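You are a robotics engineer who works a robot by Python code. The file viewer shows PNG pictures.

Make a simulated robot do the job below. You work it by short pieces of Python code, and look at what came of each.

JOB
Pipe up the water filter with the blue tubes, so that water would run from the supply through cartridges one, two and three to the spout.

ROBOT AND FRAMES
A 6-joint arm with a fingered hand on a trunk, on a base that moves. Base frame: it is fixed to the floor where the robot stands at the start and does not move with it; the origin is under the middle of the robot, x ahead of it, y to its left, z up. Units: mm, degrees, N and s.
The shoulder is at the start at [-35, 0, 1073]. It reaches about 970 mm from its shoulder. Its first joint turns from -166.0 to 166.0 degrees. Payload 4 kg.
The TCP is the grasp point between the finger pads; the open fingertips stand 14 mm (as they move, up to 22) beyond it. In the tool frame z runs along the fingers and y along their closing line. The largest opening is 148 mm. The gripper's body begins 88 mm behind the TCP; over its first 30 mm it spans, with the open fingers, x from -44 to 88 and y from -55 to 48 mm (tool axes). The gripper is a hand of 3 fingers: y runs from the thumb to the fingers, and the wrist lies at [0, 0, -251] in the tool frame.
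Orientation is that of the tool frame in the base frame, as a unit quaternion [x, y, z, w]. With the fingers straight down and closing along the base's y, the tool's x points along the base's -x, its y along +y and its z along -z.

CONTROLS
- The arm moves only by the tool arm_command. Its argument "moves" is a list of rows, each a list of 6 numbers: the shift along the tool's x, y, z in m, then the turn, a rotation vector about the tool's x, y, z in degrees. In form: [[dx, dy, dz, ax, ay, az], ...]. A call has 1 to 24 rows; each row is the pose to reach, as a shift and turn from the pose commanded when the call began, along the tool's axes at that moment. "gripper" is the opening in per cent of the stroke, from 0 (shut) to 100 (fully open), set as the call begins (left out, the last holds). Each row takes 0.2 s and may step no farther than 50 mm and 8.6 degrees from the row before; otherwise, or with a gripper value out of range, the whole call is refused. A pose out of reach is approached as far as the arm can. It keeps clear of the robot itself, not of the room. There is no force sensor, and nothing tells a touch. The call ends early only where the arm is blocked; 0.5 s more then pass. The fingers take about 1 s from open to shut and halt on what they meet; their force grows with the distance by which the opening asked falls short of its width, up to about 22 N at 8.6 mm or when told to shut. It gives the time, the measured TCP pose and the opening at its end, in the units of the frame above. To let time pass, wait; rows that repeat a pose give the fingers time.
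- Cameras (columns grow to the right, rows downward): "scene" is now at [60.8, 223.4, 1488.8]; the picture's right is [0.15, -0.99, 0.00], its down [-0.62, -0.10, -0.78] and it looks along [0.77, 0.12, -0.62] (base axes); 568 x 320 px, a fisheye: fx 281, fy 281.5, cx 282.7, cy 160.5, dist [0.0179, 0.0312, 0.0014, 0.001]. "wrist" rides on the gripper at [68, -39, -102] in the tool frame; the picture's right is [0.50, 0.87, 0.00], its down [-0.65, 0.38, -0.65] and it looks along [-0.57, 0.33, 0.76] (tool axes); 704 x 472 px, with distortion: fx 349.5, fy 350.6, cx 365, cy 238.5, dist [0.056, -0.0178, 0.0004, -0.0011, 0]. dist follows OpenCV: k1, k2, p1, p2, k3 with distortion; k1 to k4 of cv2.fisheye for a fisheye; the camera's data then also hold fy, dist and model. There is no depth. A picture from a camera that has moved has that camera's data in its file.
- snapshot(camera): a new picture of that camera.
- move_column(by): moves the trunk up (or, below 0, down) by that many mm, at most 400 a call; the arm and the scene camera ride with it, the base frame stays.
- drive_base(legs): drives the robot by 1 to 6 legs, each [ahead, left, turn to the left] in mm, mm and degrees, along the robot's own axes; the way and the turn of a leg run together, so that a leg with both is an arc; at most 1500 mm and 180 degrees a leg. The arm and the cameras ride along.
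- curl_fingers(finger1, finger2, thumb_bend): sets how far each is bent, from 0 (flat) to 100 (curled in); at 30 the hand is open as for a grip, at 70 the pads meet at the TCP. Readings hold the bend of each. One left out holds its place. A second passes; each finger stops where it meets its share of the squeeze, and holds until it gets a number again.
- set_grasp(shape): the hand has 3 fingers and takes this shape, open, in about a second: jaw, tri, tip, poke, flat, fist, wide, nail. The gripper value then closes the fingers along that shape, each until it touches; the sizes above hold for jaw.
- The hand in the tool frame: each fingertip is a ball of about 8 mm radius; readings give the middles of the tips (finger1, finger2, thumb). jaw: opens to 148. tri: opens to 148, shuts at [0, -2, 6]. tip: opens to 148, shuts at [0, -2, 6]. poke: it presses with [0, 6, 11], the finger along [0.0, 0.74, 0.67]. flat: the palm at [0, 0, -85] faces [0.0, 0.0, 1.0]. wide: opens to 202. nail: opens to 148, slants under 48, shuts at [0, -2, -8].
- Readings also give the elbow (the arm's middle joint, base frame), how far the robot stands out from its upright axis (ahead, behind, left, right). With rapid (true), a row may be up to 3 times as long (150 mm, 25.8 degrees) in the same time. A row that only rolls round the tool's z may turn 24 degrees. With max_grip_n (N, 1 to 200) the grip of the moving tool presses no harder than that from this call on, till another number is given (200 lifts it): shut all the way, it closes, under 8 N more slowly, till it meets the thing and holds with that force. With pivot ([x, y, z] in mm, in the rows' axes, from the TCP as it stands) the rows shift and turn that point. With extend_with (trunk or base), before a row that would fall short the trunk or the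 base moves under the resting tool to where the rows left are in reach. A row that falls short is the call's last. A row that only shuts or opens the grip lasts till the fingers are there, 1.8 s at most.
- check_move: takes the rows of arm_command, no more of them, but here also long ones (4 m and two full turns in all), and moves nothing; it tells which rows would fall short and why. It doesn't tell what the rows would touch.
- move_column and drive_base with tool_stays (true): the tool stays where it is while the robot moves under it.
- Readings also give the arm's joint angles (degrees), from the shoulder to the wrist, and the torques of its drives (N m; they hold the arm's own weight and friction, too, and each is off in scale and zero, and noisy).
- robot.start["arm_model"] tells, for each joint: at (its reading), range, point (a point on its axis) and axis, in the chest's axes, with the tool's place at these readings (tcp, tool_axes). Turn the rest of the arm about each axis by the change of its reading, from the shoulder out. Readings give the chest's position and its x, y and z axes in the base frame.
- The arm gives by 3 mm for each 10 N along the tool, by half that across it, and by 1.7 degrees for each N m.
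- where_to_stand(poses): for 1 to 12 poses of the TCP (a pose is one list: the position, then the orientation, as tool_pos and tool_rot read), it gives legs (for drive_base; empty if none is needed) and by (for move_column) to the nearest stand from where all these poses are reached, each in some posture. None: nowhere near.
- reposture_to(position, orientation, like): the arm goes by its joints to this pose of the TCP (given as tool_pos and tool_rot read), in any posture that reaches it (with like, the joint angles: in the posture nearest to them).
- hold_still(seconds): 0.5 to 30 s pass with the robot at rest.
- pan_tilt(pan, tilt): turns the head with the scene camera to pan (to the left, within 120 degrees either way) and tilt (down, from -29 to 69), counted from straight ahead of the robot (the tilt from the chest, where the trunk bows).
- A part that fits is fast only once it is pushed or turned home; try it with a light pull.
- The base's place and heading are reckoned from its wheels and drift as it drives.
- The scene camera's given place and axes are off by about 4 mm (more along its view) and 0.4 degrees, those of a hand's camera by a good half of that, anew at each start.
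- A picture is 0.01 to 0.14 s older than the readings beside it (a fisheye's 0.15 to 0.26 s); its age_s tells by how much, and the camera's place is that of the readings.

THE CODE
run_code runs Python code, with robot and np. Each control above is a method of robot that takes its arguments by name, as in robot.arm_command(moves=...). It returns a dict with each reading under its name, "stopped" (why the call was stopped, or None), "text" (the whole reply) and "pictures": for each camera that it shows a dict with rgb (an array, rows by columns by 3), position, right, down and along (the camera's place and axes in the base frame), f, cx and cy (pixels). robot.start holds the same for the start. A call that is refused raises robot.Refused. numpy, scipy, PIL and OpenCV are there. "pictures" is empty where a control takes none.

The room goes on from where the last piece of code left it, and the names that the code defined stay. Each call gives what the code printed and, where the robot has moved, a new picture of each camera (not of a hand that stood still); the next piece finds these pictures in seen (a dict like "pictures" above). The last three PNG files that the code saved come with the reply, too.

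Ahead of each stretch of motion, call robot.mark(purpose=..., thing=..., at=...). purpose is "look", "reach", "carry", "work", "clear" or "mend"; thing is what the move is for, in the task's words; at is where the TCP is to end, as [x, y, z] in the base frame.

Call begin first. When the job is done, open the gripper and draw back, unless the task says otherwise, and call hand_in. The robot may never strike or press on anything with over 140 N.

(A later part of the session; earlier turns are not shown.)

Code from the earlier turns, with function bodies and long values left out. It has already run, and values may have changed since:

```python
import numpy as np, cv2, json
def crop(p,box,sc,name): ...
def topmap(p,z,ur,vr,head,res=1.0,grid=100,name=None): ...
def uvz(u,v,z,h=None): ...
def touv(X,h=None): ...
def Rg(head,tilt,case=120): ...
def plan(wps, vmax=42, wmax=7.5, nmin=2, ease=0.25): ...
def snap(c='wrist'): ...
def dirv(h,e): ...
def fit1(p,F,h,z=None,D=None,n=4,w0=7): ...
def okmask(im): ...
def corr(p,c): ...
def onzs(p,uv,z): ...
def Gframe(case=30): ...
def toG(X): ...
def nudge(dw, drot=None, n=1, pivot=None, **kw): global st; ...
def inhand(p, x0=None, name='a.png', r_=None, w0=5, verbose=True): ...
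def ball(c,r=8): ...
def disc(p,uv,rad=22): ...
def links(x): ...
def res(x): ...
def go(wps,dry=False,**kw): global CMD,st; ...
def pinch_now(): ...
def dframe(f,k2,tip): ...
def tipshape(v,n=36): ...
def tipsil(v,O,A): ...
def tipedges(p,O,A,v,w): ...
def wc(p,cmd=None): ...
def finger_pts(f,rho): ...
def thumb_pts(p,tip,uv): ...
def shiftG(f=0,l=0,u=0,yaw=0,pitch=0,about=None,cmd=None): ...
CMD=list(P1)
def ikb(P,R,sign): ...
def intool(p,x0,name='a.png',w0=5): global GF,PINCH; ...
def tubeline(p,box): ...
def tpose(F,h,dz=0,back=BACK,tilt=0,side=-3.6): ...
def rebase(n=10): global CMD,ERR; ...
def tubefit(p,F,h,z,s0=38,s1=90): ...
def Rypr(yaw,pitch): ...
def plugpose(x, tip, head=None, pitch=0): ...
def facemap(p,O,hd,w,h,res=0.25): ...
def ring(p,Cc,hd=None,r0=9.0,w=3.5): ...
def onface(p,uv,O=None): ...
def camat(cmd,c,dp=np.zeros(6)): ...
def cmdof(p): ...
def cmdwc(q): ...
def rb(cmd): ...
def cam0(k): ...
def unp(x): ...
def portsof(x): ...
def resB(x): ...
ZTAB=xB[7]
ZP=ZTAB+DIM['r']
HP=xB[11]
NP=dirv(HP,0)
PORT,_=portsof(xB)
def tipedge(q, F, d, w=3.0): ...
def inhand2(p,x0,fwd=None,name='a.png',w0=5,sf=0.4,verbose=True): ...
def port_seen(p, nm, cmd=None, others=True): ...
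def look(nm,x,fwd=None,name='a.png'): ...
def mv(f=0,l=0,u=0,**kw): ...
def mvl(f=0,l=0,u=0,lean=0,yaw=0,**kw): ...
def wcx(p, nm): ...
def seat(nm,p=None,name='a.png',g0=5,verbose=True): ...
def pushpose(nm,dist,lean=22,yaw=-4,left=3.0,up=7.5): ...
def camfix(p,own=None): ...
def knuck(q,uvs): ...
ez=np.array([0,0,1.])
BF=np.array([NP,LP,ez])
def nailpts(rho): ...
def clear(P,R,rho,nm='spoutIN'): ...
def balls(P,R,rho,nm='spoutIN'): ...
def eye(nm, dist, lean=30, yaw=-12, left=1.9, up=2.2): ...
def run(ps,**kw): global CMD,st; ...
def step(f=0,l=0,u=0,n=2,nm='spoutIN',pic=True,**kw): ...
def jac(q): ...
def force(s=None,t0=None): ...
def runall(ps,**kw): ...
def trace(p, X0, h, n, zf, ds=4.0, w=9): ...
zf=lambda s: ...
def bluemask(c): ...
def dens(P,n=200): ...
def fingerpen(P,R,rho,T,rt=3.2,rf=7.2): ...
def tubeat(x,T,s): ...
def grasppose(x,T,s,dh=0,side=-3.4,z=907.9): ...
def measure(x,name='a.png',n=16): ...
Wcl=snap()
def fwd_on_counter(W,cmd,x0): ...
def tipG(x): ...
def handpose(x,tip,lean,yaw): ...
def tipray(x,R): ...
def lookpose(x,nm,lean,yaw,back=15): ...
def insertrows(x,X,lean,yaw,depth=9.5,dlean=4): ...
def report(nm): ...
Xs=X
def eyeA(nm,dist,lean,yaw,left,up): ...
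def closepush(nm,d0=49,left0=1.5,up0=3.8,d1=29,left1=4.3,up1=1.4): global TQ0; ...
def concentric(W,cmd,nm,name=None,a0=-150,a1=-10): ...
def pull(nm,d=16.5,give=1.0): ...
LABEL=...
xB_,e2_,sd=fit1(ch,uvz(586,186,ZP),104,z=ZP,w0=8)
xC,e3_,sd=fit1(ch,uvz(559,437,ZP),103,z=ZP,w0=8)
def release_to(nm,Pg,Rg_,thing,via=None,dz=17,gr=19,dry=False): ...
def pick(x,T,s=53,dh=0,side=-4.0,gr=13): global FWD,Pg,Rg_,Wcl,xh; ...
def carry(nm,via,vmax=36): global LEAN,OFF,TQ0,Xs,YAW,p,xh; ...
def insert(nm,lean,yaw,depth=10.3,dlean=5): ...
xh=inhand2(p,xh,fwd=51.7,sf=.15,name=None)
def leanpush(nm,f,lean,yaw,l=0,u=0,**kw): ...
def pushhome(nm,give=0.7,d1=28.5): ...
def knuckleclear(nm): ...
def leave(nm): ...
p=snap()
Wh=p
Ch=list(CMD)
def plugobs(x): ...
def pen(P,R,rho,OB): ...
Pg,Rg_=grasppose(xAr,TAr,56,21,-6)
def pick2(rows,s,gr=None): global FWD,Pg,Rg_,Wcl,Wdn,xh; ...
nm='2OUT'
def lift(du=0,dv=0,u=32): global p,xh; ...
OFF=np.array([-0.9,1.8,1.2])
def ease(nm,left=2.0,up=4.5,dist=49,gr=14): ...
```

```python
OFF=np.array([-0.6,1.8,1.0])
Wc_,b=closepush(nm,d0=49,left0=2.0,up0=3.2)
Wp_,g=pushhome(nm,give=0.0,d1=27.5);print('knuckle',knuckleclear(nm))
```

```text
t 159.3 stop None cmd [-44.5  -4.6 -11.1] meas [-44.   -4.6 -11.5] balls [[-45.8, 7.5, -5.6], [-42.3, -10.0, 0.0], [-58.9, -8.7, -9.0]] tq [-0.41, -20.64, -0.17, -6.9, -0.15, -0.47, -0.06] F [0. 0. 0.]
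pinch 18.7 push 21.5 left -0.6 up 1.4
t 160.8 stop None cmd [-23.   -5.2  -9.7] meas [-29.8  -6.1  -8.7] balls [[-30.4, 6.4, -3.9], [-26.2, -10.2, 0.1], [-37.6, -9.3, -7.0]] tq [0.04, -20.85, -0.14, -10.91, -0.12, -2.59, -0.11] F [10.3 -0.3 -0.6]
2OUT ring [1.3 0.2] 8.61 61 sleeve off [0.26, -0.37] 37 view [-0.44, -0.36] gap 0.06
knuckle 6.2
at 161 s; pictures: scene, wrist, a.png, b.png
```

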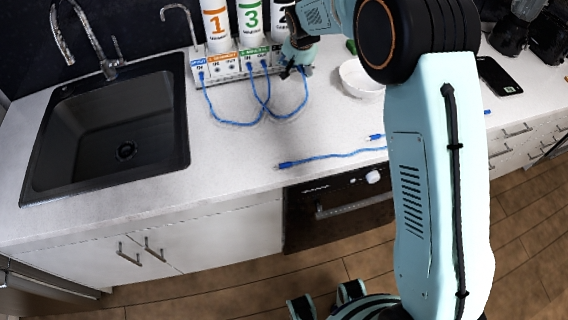

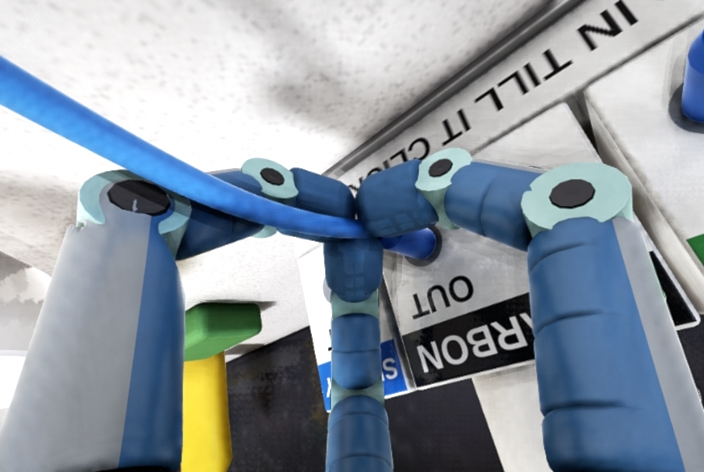

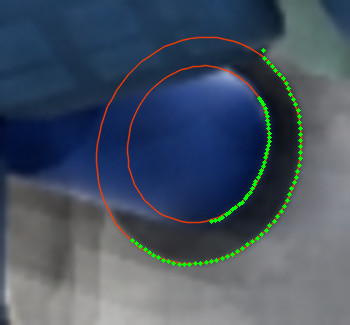

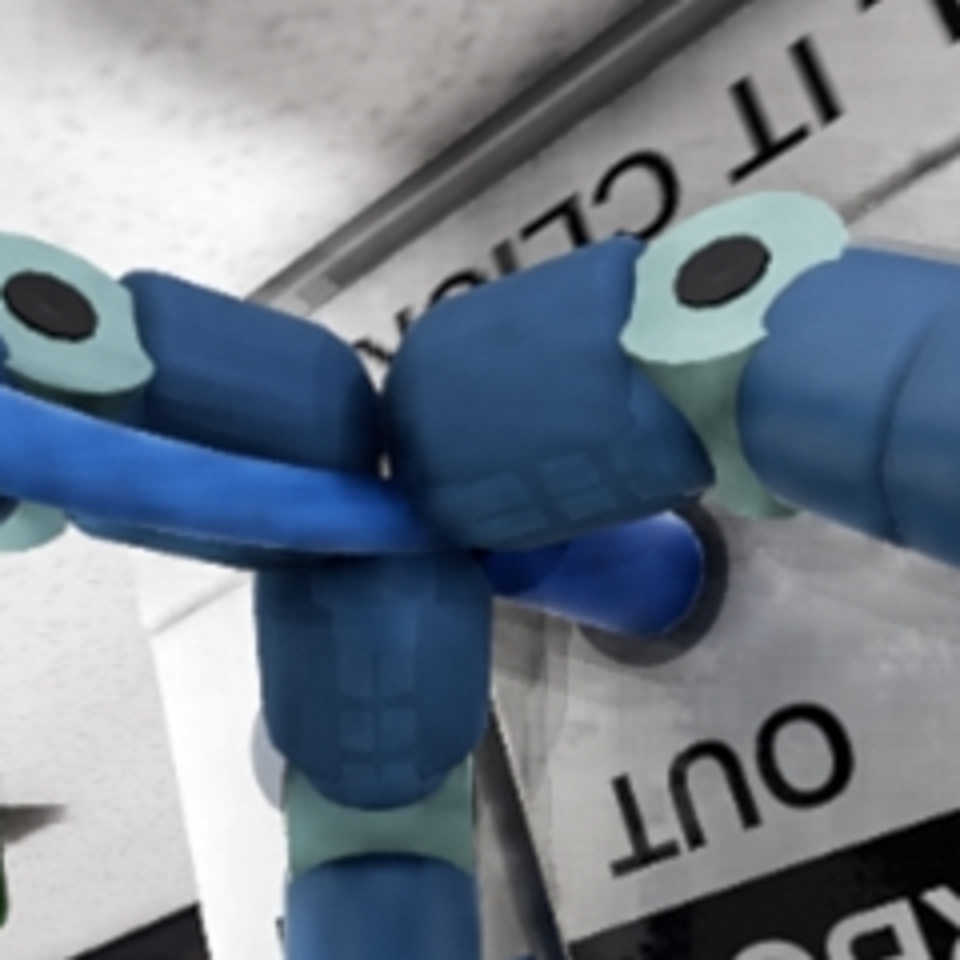

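```python
W,g=pull(nm,17.5,-0.5)
cB_=wc(Wcl,(Pg,Rg_));xB2,e2_,sd=fit1(cB_,xB_[:3],xB_[3],z=ZP,w0=8);print('B_l',touv(xB2[:3]),xB2[3],len(e2_),sd)
TB=trace(wc(*(lambda:(Wh,Ch))()),xB_[:3]-31*dirv(xB_[3],0),xB_[3]+180,14,zf);print(np.c_[touv(TB[:,:3]),TB[:,3:]].round(1) if len(TB) else None)
topmap(seen['scene'],ZTAB+3,(500,920),(-330,680),13,0.7,50,'b.png');
```

```text
t 162.0 stop None cmd [-40.5  -5.7  -9.7] meas [-39.9  -5.4  -9.8] balls [[-43.9, 5.5, -2.9], [-39.5, -11.2, 1.1], [-52.8, -8.8, -8.7]] tq [0.09, -19.22, -0.22, -4.56, 0.07, 1.12, -0.14] F [-7.1  0.  -0.1]
2OUT ring [-2.6 -2. ] 9.07 63 sleeve off [0.17, -0.48] 37 view [-0.38, -0.31] gap 0.35
B_l [581.9 200.8 916.3] 103.8198572618607 168 0.5523492125885267
[[582.2 162.1 915.5   8.    6.6]
 [582.1 158.2 915.2  12.    6. ]
 [581.9 154.2 914.9  16.    6. ]
 [581.4 138.2 913.8  32.    5. ]]
at 162 s; pictures: scene, wrist, a.png, b.png
```

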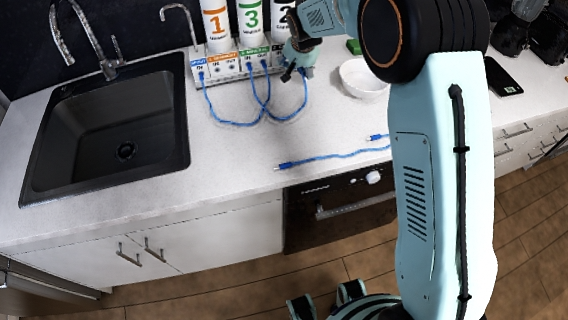

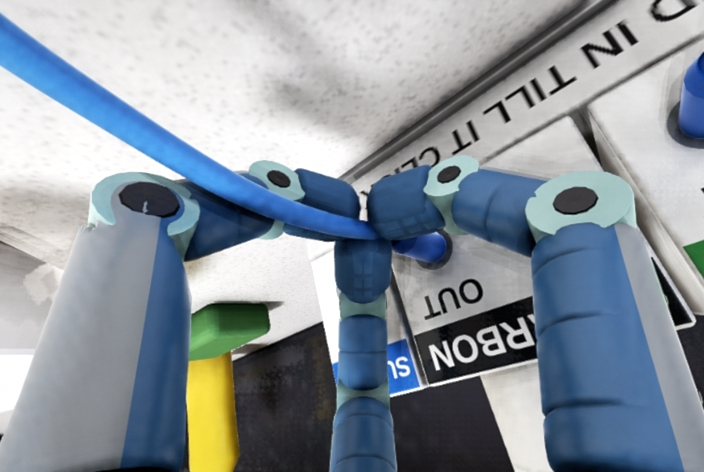

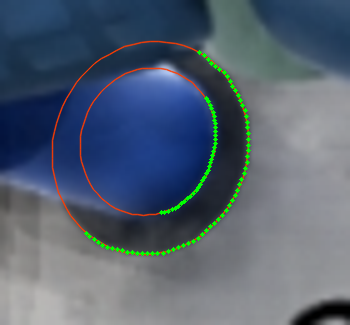

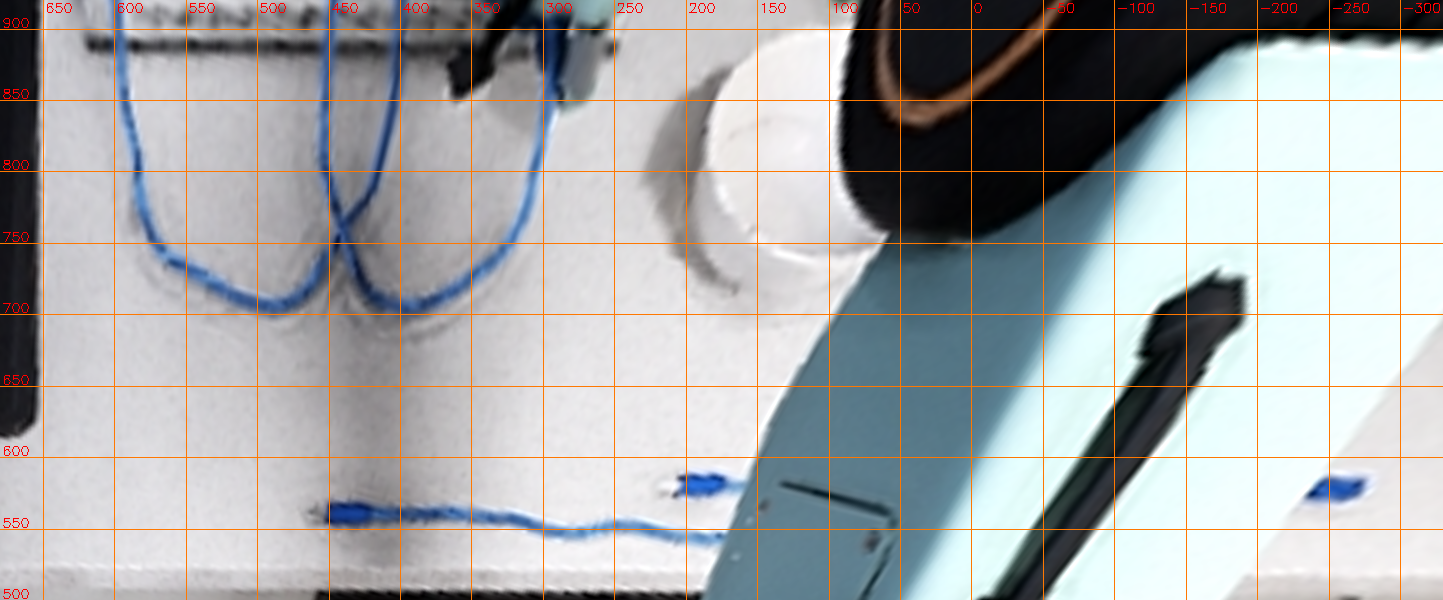

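```python
TC=np.array([np.r_[uvz(u,v,913.6),s_,6.4] for u,v,s_ in [(559.8,401,4),(560.4,385,20),(561,369,36),(561,357,48)]])
Pg,Rg_=grasppose(xC,TC,53,0,-4.2)
release_to(nm,Pg,Rg_,'left end of the third blue tube')
x2,T2,c2=measure(xC)
```

```text
[[848.0, 306.0, 957.0], [846.0, 306.0, 957.0], [841.0, 305.0, 958.0], [830.0, 302.0, 962.0], [813.0, 297.0, 983.0], [794.0, 296.0, 991.0], [776.0, 298.0, 990.0], [757.0, 302.0, 989.0], [737.0, 308.0, 988.0], [717.0, 316.0, 986.0], [697.0, 324.0, 984.0], [677.0, 334.0, 980.0], [657.0, 343.0, 976.0], [638.0, 352.0, 972.0], [619.0, 361.0, 967.0], [600.0, 370.0, 961.0], [583.0, 376.0, 953.0], [570.0, 381.0, 935.0], [565.0, 383.0, 925.0]]
n 19 qmin [  -6.3    8.9    0.    66.8  -12.4   27.  -115.2    0. ] qmax [  4.3  33.4   0.  119.5   2.3  64.6  -8.9   0. ] end [  -6.3    9.9    0.   119.5   -1.6   40.9 -115.2    0. ]
t 166.9 stopped None uvz [564.8 383.9 924.5] q [-6.3, 10.1, 0.0, 119.3, -1.6, 41.0, -115.4] 
  bend [67.0, 67.0, 56.0] tips [[19.0, 10.7, -7.6], [-18.7, 11.1, -7.8], [-0.1, -22.9, -7.6]] tq [0.01, -13.41, -0.02, -5.96, 0.06, 0.13, -0.06]
plug [560.  442.8 916.3] 104.3 155 0.18 traced [4.0, 8.0, 12.0, 16.0, 20.0, 24.0, 28.0, 32.0, 36.0, 40.0, 44.0, 48.0, 52.0, 56.0, 60.0, 64.0] [6.4, 6.2, 6.2, 6.2, 6.2, 6.2, 6.2, 6.4, 6.4, 6.6, 6.2, 6.4, 6.4, 6.4, 6.2, 6.2]
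at 167 s; pictures: scene, wrist, a.png
```

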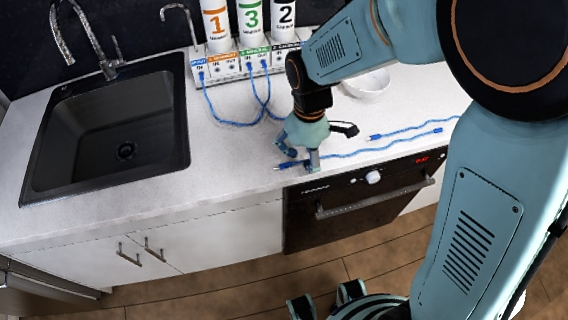

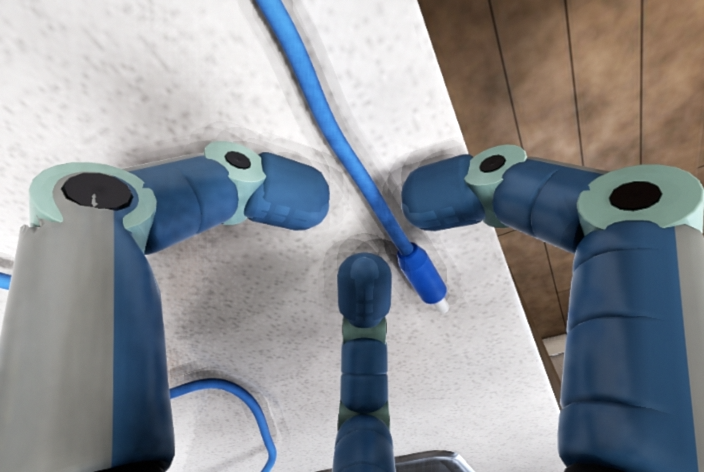

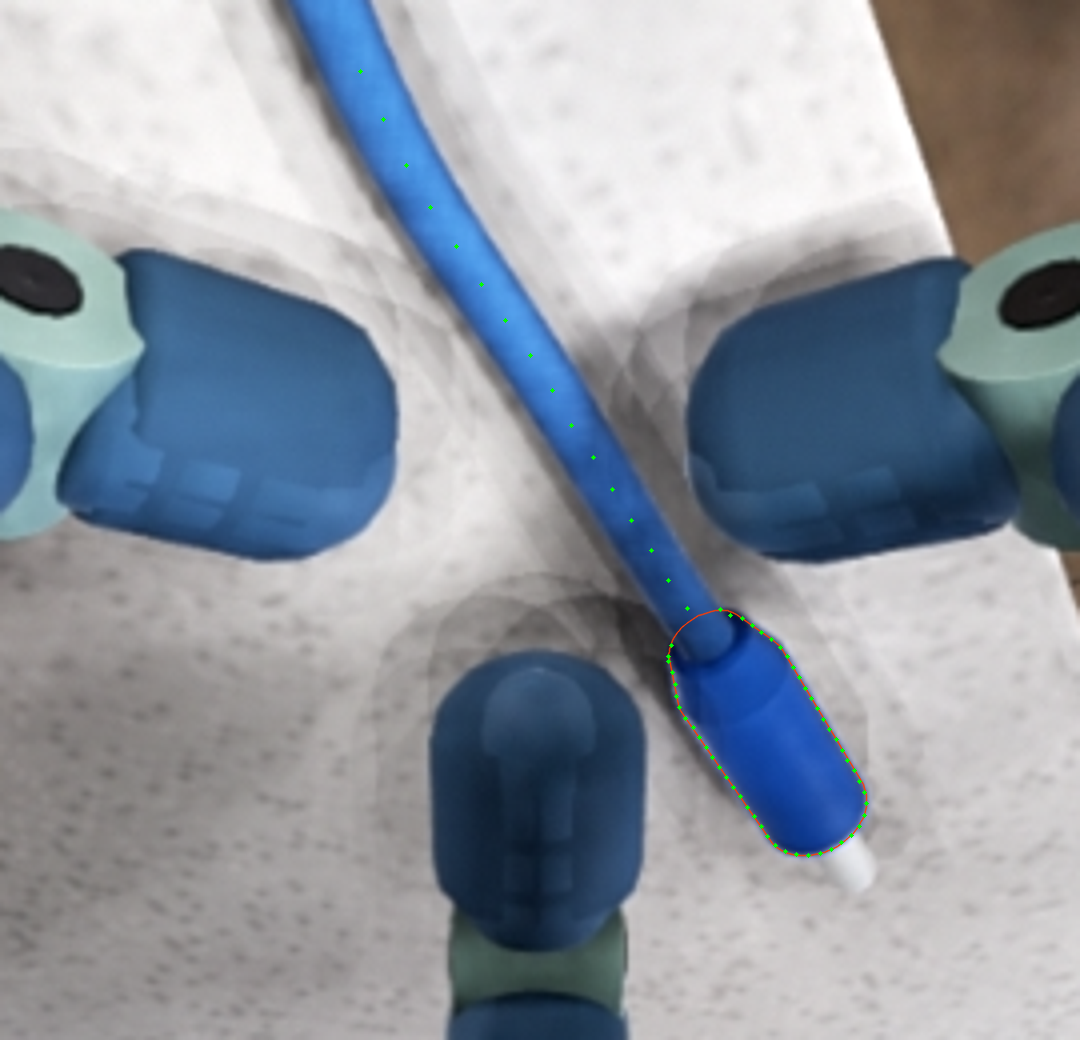

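```python
def pick(x,T,s=53,dh=0,side=-4.0,gr=13,z=907.3):
    P,R=grasppose(x,T,s,dh,side,z);pick2(plan([tuple(CMD),(P,R)],vmax=9,wmax=6),s,gr)
pick(x2,T2,52)
nm='1OUT'
robot.mark(purpose='carry',thing='left end of the third blue tube to cartridge 1 OUT',at=list(map(float,PORT[nm]-60*NP)))
lift(3,20)
```

```text
t 169.6 stopped None uvz [564.7 391.8 911.6] q [-7.3, 12.0, 0.0, 119.5, -1.9, 39.0, -113.4] 
  bend [73.0, 73.0, 63.0] tips [[9.5, 6.7, -6.9], [-9.3, 6.5, -7.3], [0.3, -8.8, -7.1]] tq [-0.02, -11.62, -0.2, -5.07, -0.11, -0.3, -0.11]
tq2 at bottom -13.67 G tips [[1.1, 11.6, 6.9], [10.3, -4.8, 7.3], [-7.8, -4.1, 7.1]]
on counter [47.8  7.2  9. ] yaw 2.9 168 0.43
t 171.0 stopped None uvz [567.4 410.7 940.3] q [-10.2, 9.5, 0.0, 117.2, -2.5, 44.0, -110.3] 
  bend [72.0, 73.0, 63.0] tips [[9.5, 6.7, -6.9], [-9.3, 6.5, -7.3], [0.3, -8.8, -7.1]] tq [-0.3, -13.41, -0.1, -6.14, 0.06, 0.04, -0.14]
[[1.1, 11.6, 6.9], [10.3, -4.8, 7.3], [-7.8, -4.1, 7.1]]
free
inhand [51.62, 4.92, 5.74, -0.71, 0.6] n 160 31 rms 0.16 tip [65.7  4.7  5.9]
inhand [48.56, 5.68, 7.9, -0.9, -1.1] n 162 32 rms 0.28 tip [62.6  5.5  7.6]
at 171 s; pictures: scene, wrist, b.png, a.png
```

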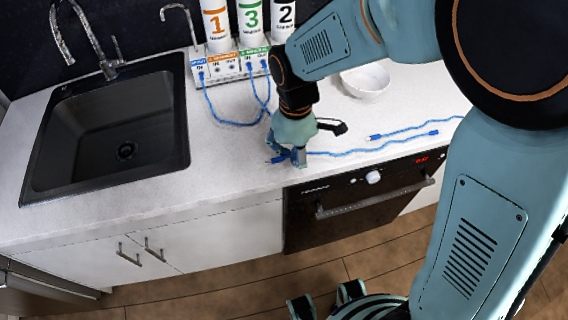

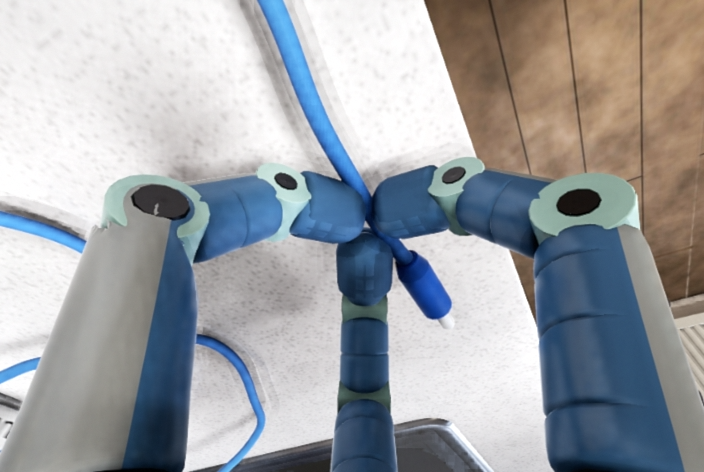

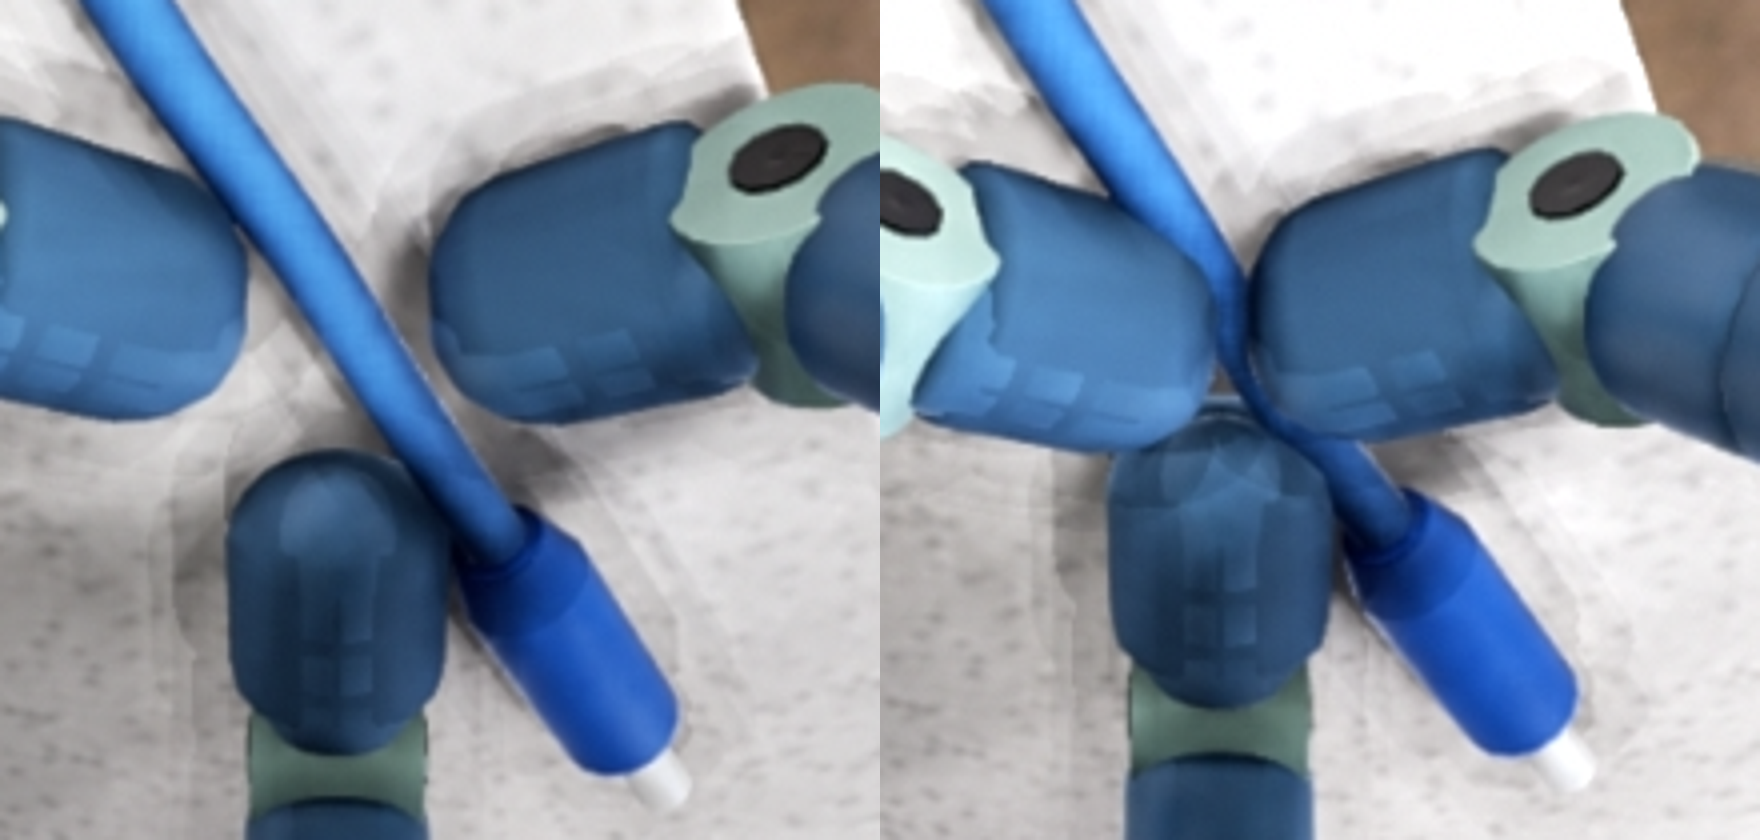

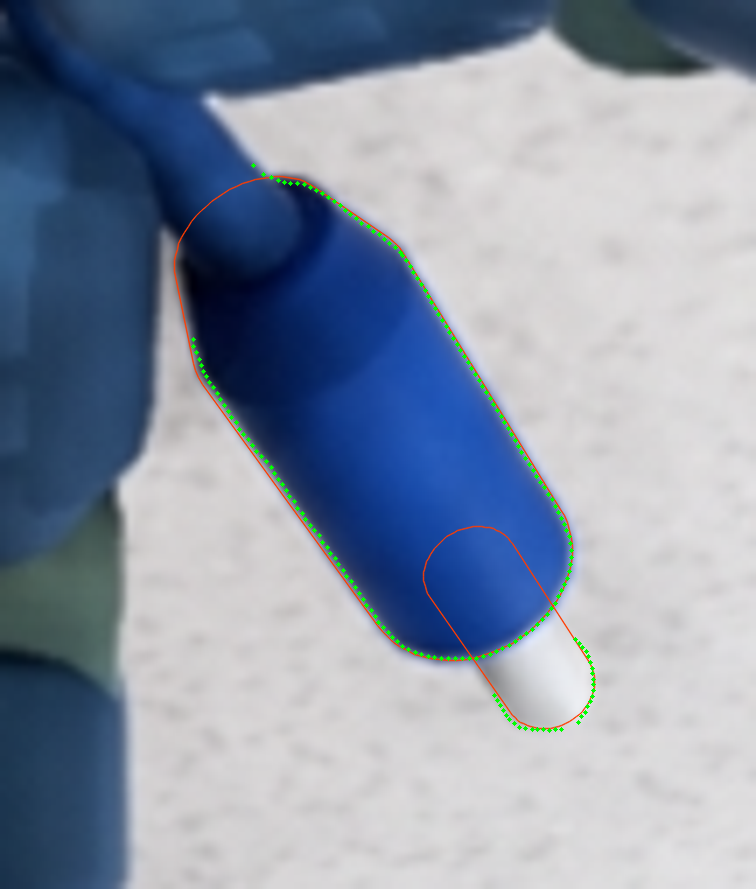

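```python
FWD=51.3;xh=inhand2(p,xh,fwd=FWD,sf=.15,name=None)
via_dh=8
carry(nm,[(uvz(585,455,958),Rg(80,0,120)),(uvz(660,484,974),Rg(45,0,120))])
```

```text
inhand [51.31, 4.99, 5.95, -0.75, 0.41] n 160 32 rms 0.17 tip [65.4  4.8  6.1]
[[569.0, 416.0, 941.0], [571.0, 427.0, 946.0], [576.0, 441.0, 952.0], [582.0, 452.0, 956.0], [590.0, 460.0, 961.0], [602.0, 467.0, 965.0], [617.0, 474.0, 969.0], [634.0, 479.0, 972.0], [654.0, 483.0, 974.0], [676.0, 486.0, 974.0], [706.0, 488.0, 972.0], [739.0, 489.0, 970.0], [773.0, 490.0, 967.0], [798.0, 490.0, 963.0], [810.0, 489.0, 961.0]] 23.6
n 15 qmin [ -17.2    9.6    0.    53.3   -3.6   44.  -106.9    0. ] qmax [-11.   43.2   0.  116.9  -2.7  71.2 -15.4   0. ] end [-13.9  43.2   0.   53.3  -3.2  71.2 -15.4   0. ]
t 174.5 stopped None uvz [810.5 486.9 960.5] q [-13.7, 43.6, 0.0, 52.5, -3.2, 71.9, -15.8] 
  bend [72.0, 73.0, 63.0] tips [[10.4, 4.8, -7.7], [-9.3, 6.5, -7.3], [0.3, -8.8, -7.1]] tq [-1.46, -24.03, -0.21, -7.47, -0.09, -0.1, -0.14]
inhand [49.93, 4.65, 7.76, -1.74, 4.46] n 146 33 rms 0.16 tip [64.   4.2  8.9]
inhand [51.26, 4.34, 6.92, -1.8, 4.87] n 147 32 rms 0.19 tip [65.3  3.9  8.1]
1OUT on plane [889.8 494.  966.3] r 9.017 76 0.03 by size [888.8 494.2 966.9]
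tip-port (fwd,left,up) [-15.2  -1.4   6.5] [-14.2  -1.6   5.9] dir yaw,pitch [-1.8  7.8]
off [ 0.3 -0.1  0.3] port seen [ 0.   0.5 -0.5]
at 176 s; pictures: scene, wrist, a.png
```

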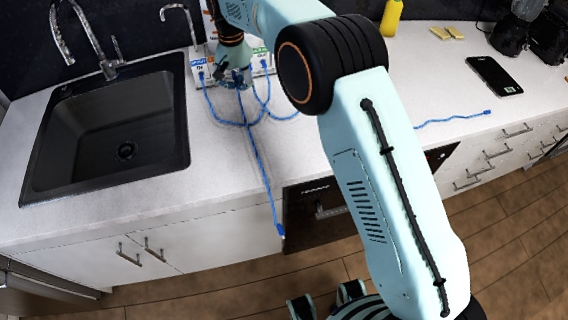

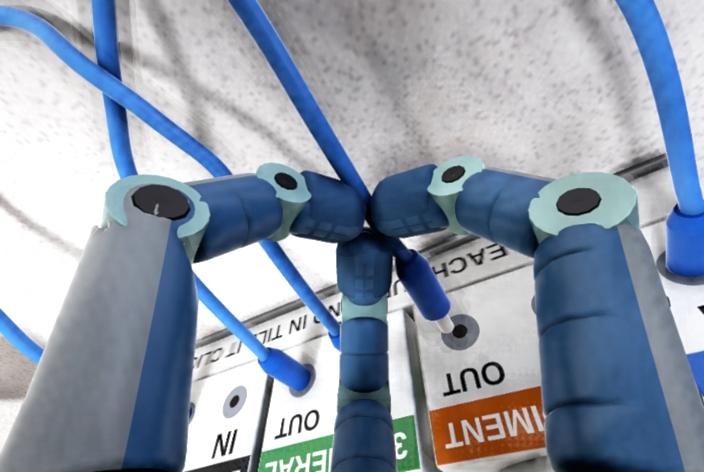

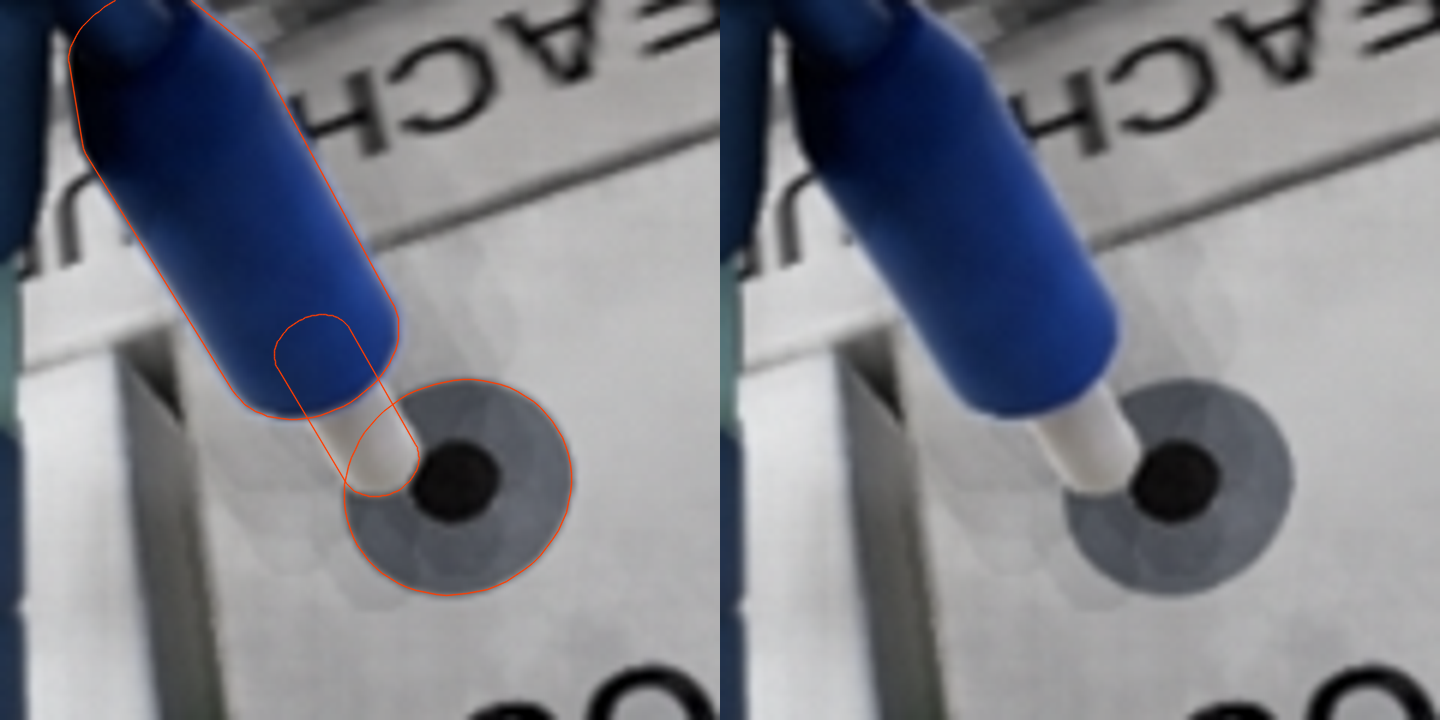

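```python
xh=inhand2(p,xh,fwd=50.5,sf=.15,name=None)
def insertrows(x,X,lean,yaw,depth=9.5,dlean=4,du=0):
    R=Rg(HP+yaw,lean,120);r=tipray(x,R);lat=r-(r@NP)*NP
    A=handpose(x,X-3.5*r,lean,yaw)
    ps=plan([tuple(CMD),A],vmax=6,wmax=3,nmin=2)
    ps+=[handpose(x,X-1*r,lean,yaw),handpose(x,X+1.5*r,lean,yaw)]
    for dep,f,k in((4,.1,.7),(4+(depth-4)*.36,.4,0),(4+(depth-4)*.72,.75,0),(depth,1,0)):
        P,R=handpose(x,X+dep*NP+k*lat,lean,yaw);piv=P+R@[0,0,-7.]+f*du*ez;R2=Rg(HP+yaw,lean+f*dlean,120);ps.append((piv-R2@[0,0,-7.],R2))
    return ps
def insert(nm,lean,yaw,depth=10.3,dlean=5,du=0):
    ps=insertrows(xh,Xs,lean,yaw,depth,dlean,du);cl=[float(clear(*w,12,nm)) for w in ps];print(cl);assert min(cl)>3
    robot.mark(purpose='work',thing='push the tube end into '+LABEL[nm],at=list(map(float,ps[-1][0])))
    run(ps);report(nm)
    W=snap();x=seat(nm,W,g0=6);return x
xs=insert(nm,2,-3,12,14,0.5)
```

```text
inhand [50.48, 4.54, 7.46, -1.77, 4.54] n 149 33 rms 0.18 tip [64.5  4.1  8.6]
[21.7, 18.8, 14.9, 12.0, 10.7, 8.6, 6.6, 4.8, 4.8, 5.6, 6.3]
t 178.4 stop None cmd [-50.6  -0.3 -10.5] meas [-52.5   1.2 -11.4] balls [[-54.4, 11.7, -4.6], [-46.5, -6.7, -1.1], [-60.1, -4.4, -4.4]] tq [-0.51, -23.86, -0.08, -9.1, -0.41, -1.39, -0.06] F [ 5.9  0.1 -1. ]
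1OUT gap,yaw,pitch [7.15, -5.73, 6.32] n 109 rms 0.46 rings [('spoutIN', 37, np.float64(8.8)), ('1IN', 37, np.float64(8.82)), ('1OUT', 60, np.float64(8.86)), ('3OUT', 57, np.float64(8.88)), ('2IN', 90, np.float64(8.83))] cam off [-2.2  1.8  0.5] front in hand [46.5  1.7 -3.7] tq6 -1.39
at 178 s; pictures: scene, wrist, a.png
```

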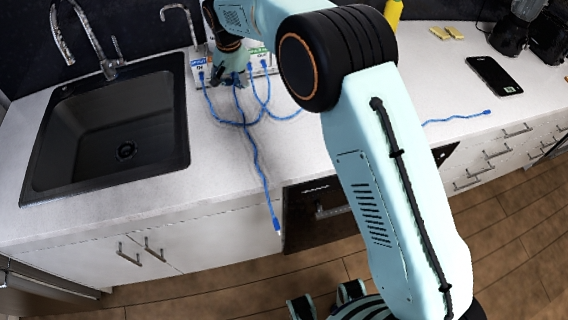

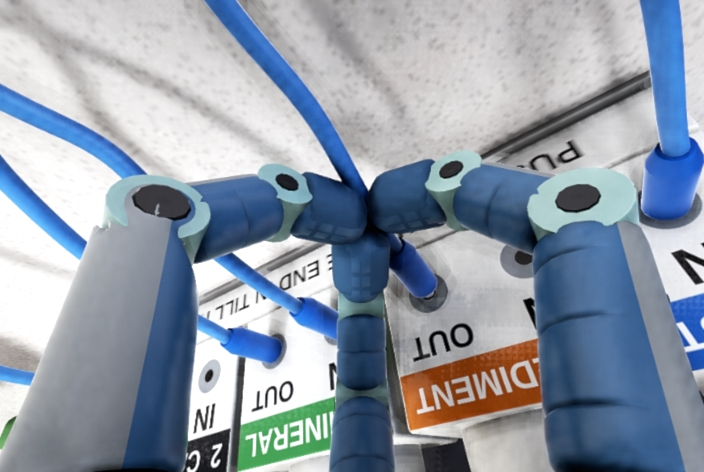

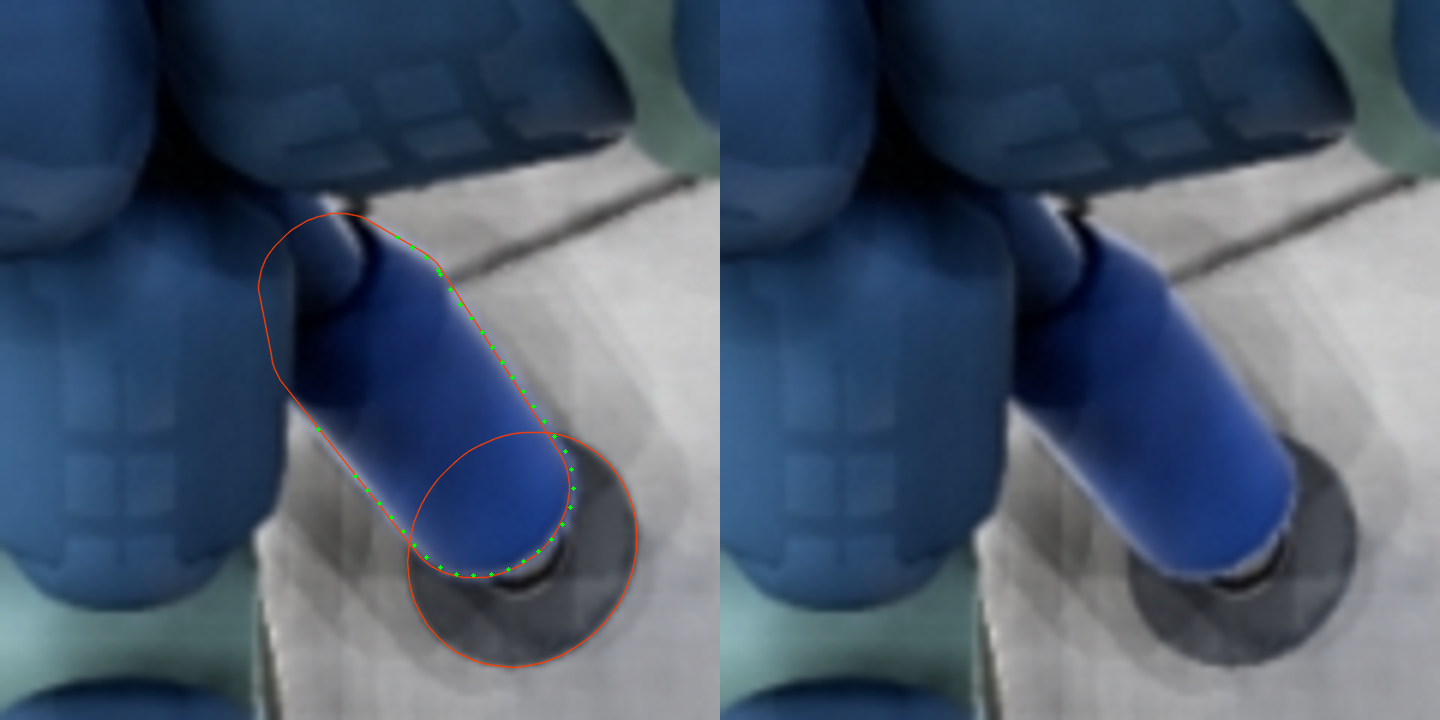

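```python
xs=leanpush(nm,3,22,-5,-3.5,2.5)
```

```text
[6.7, 7.8, 8.8, 9.3]
t 180.1 stop None cmd [-46.9  -4.   -7.8] meas [-50.4  -2.5  -8.4] balls [[-49.9, 8.8, -3.4], [-44.9, -9.6, 2.5], [-57.6, -6.9, -3.3]] tq [0.55, -23.9, -0.21, -10.04, -0.71, -2.0, -0.03] F [ 9.8 -0.5 -1.8]
1OUT gap,yaw,pitch [6.36, -2.58, 0.68] n 108 rms 0.25 rings [('spoutIN', 44, np.float64(8.8)), ('1OUT', 57, np.float64(8.74)), ('3OUT', 56, np.float64(8.73)), ('2IN', 90, np.float64(8.61))] cam off [-3.7  1.7  0.4] front in hand [43.5  6.4 -9.7] tq6 -2.0
at 180 s; pictures: scene, wrist, a.png
```

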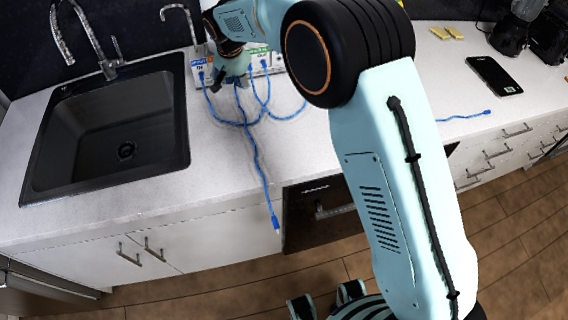

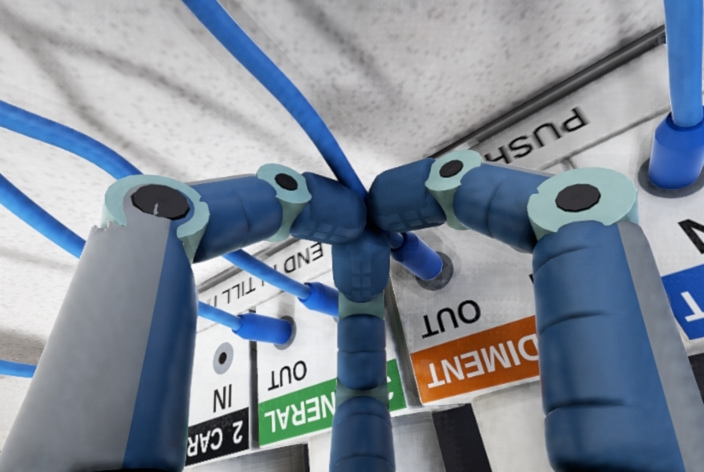

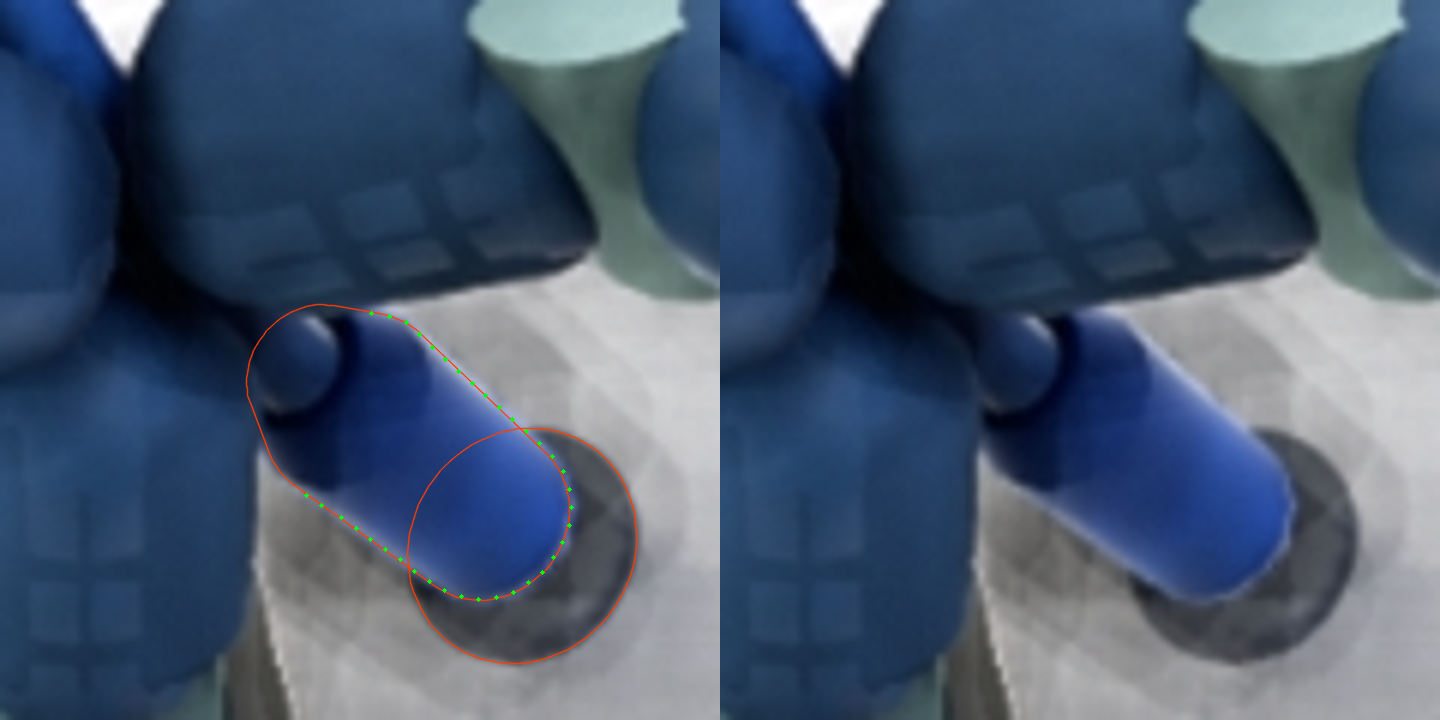

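```python
robot.mark(purpose='work',thing='press the tube end home in '+LABEL[nm],at=list(map(float,CMD[0]+11*NP)))
xs=leanpush(nm,11,27,-8,-1.2,0,max_grip_n=6)
Wp_=snap();g,im=concentric(Wp_,CMD,nm,True);crop(Wp_,(260,100,500,340),4,'b.png');print(knuckleclear(nm))
```

```text
[8.7, 7.5, 6.0, 4.8, 4.3]
t 181.5 stop None cmd [-35.4  -5.4  -7.5] meas [-41.3  -5.5  -7.1] balls [[-40.8, 7.4, -3.6], [-36.3, -9.9, 3.3], [-46.6, -7.7, -3.9]] tq [1.61, -24.75, -0.11, -12.25, -1.21, -3.05, 0.02] F [16.2 -0.8 -1.7]
1OUT gap,yaw,pitch [-0.71, -0.32, 1.01] n 87 rms 0.48 rings [('3OUT', 52, np.float64(8.51)), ('2IN', 90, np.float64(8.56))] cam off [-5.7  2.   1.3] front in hand [ 39.3   9.2 -13. ] tq6 -3.05
1OUT ring [0.2 0.6] 8.71 64 sleeve off [0.15, -0.04] 37 view [-0.34, -0.38] gap -0.14
12.1
at 182 s; pictures: scene, wrist, a.png, b.png
```

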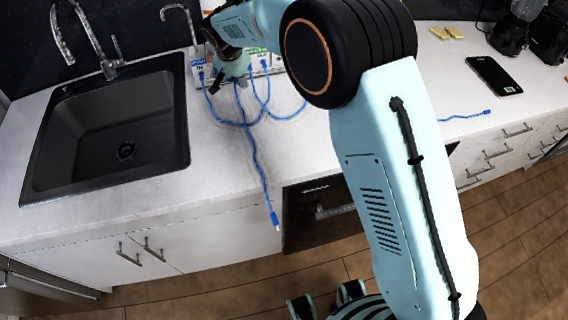

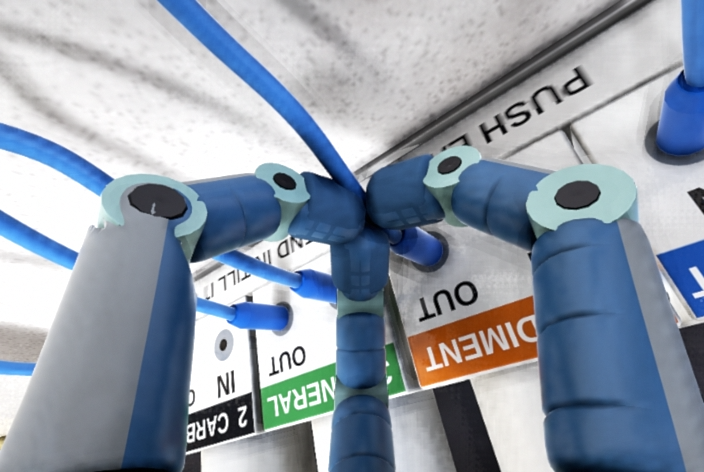

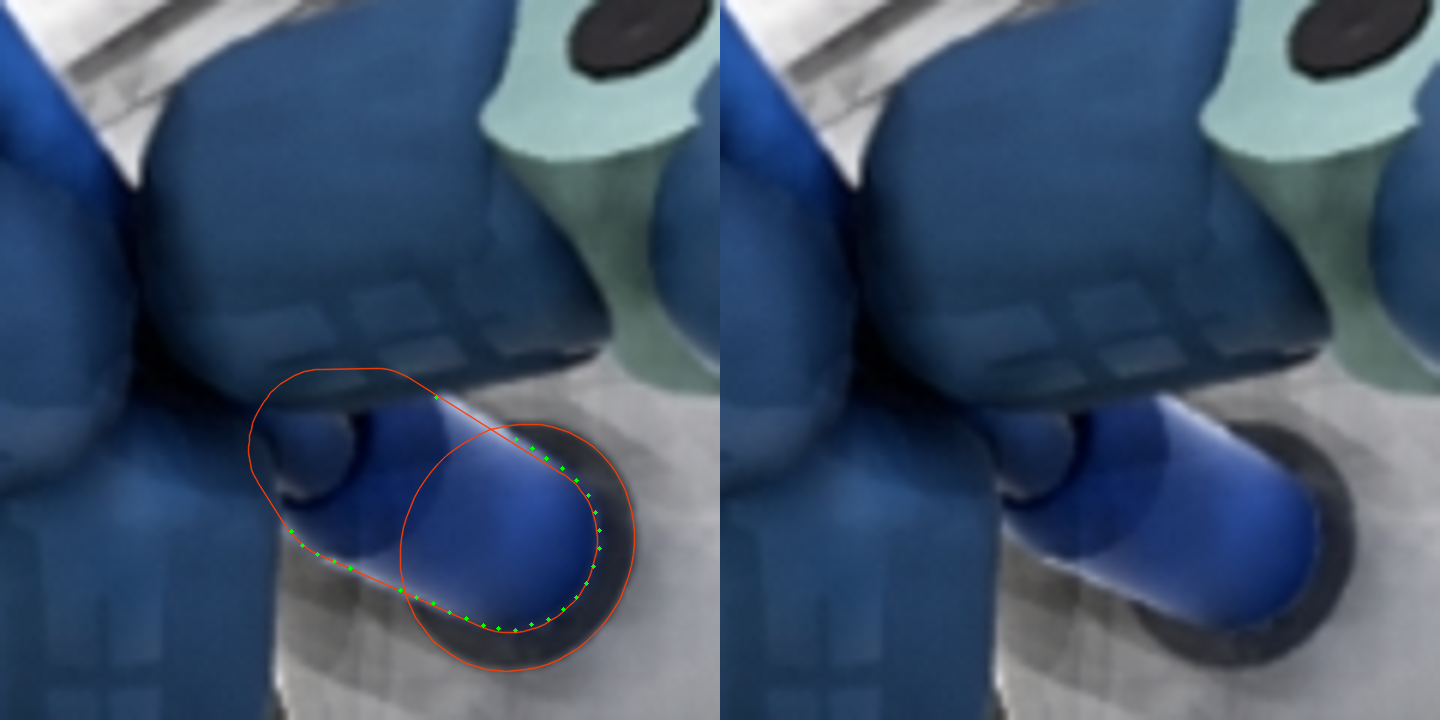

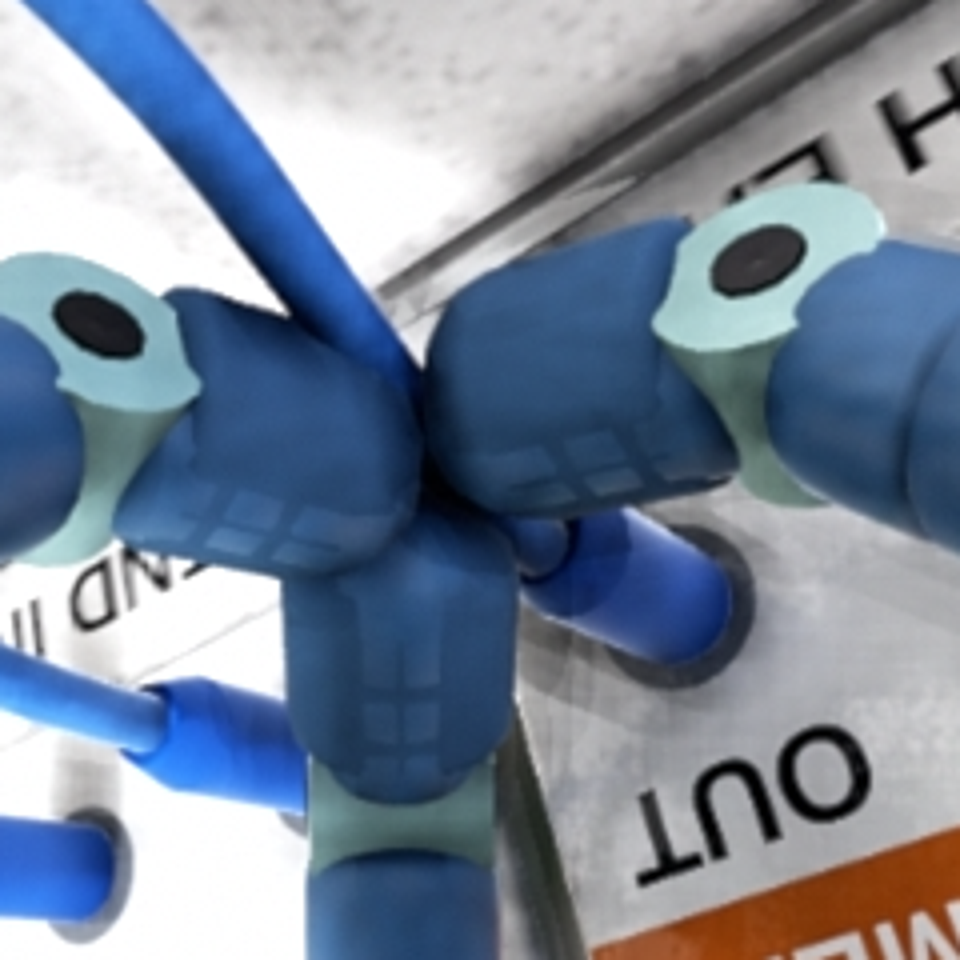

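```python
TQ0=np.array([-1.0,-21.2,0,-7.0,-.2,-.4,-.08]);print(force())
W,g=pull(nm,16,1.0)
Sx=snap('scene');crop(Sx,(190,70,340,260),6,'b.png')
```

```text
[12.7 -0.7  2.5]
t 182.8 stop None cmd [-51.4  -4.4  -7.5] meas [-49.9  -4.9  -7.5] balls [[-53.8, 9.6, -2.3], [-50.7, -8.1, 3.7], [-60.8, -6.2, -1.4]] tq [-1.27, -20.16, -0.05, -5.91, 0.15, 0.65, -0.14] F [-5.1 -0.5  0.5]
1OUT ring [-0.8 -1.6] 9.13 64 sleeve off [0.02, -0.53] 37 view [-0.31, -0.34] gap 0.81
at 183 s; pictures: scene, wrist, a.png, b.png
```

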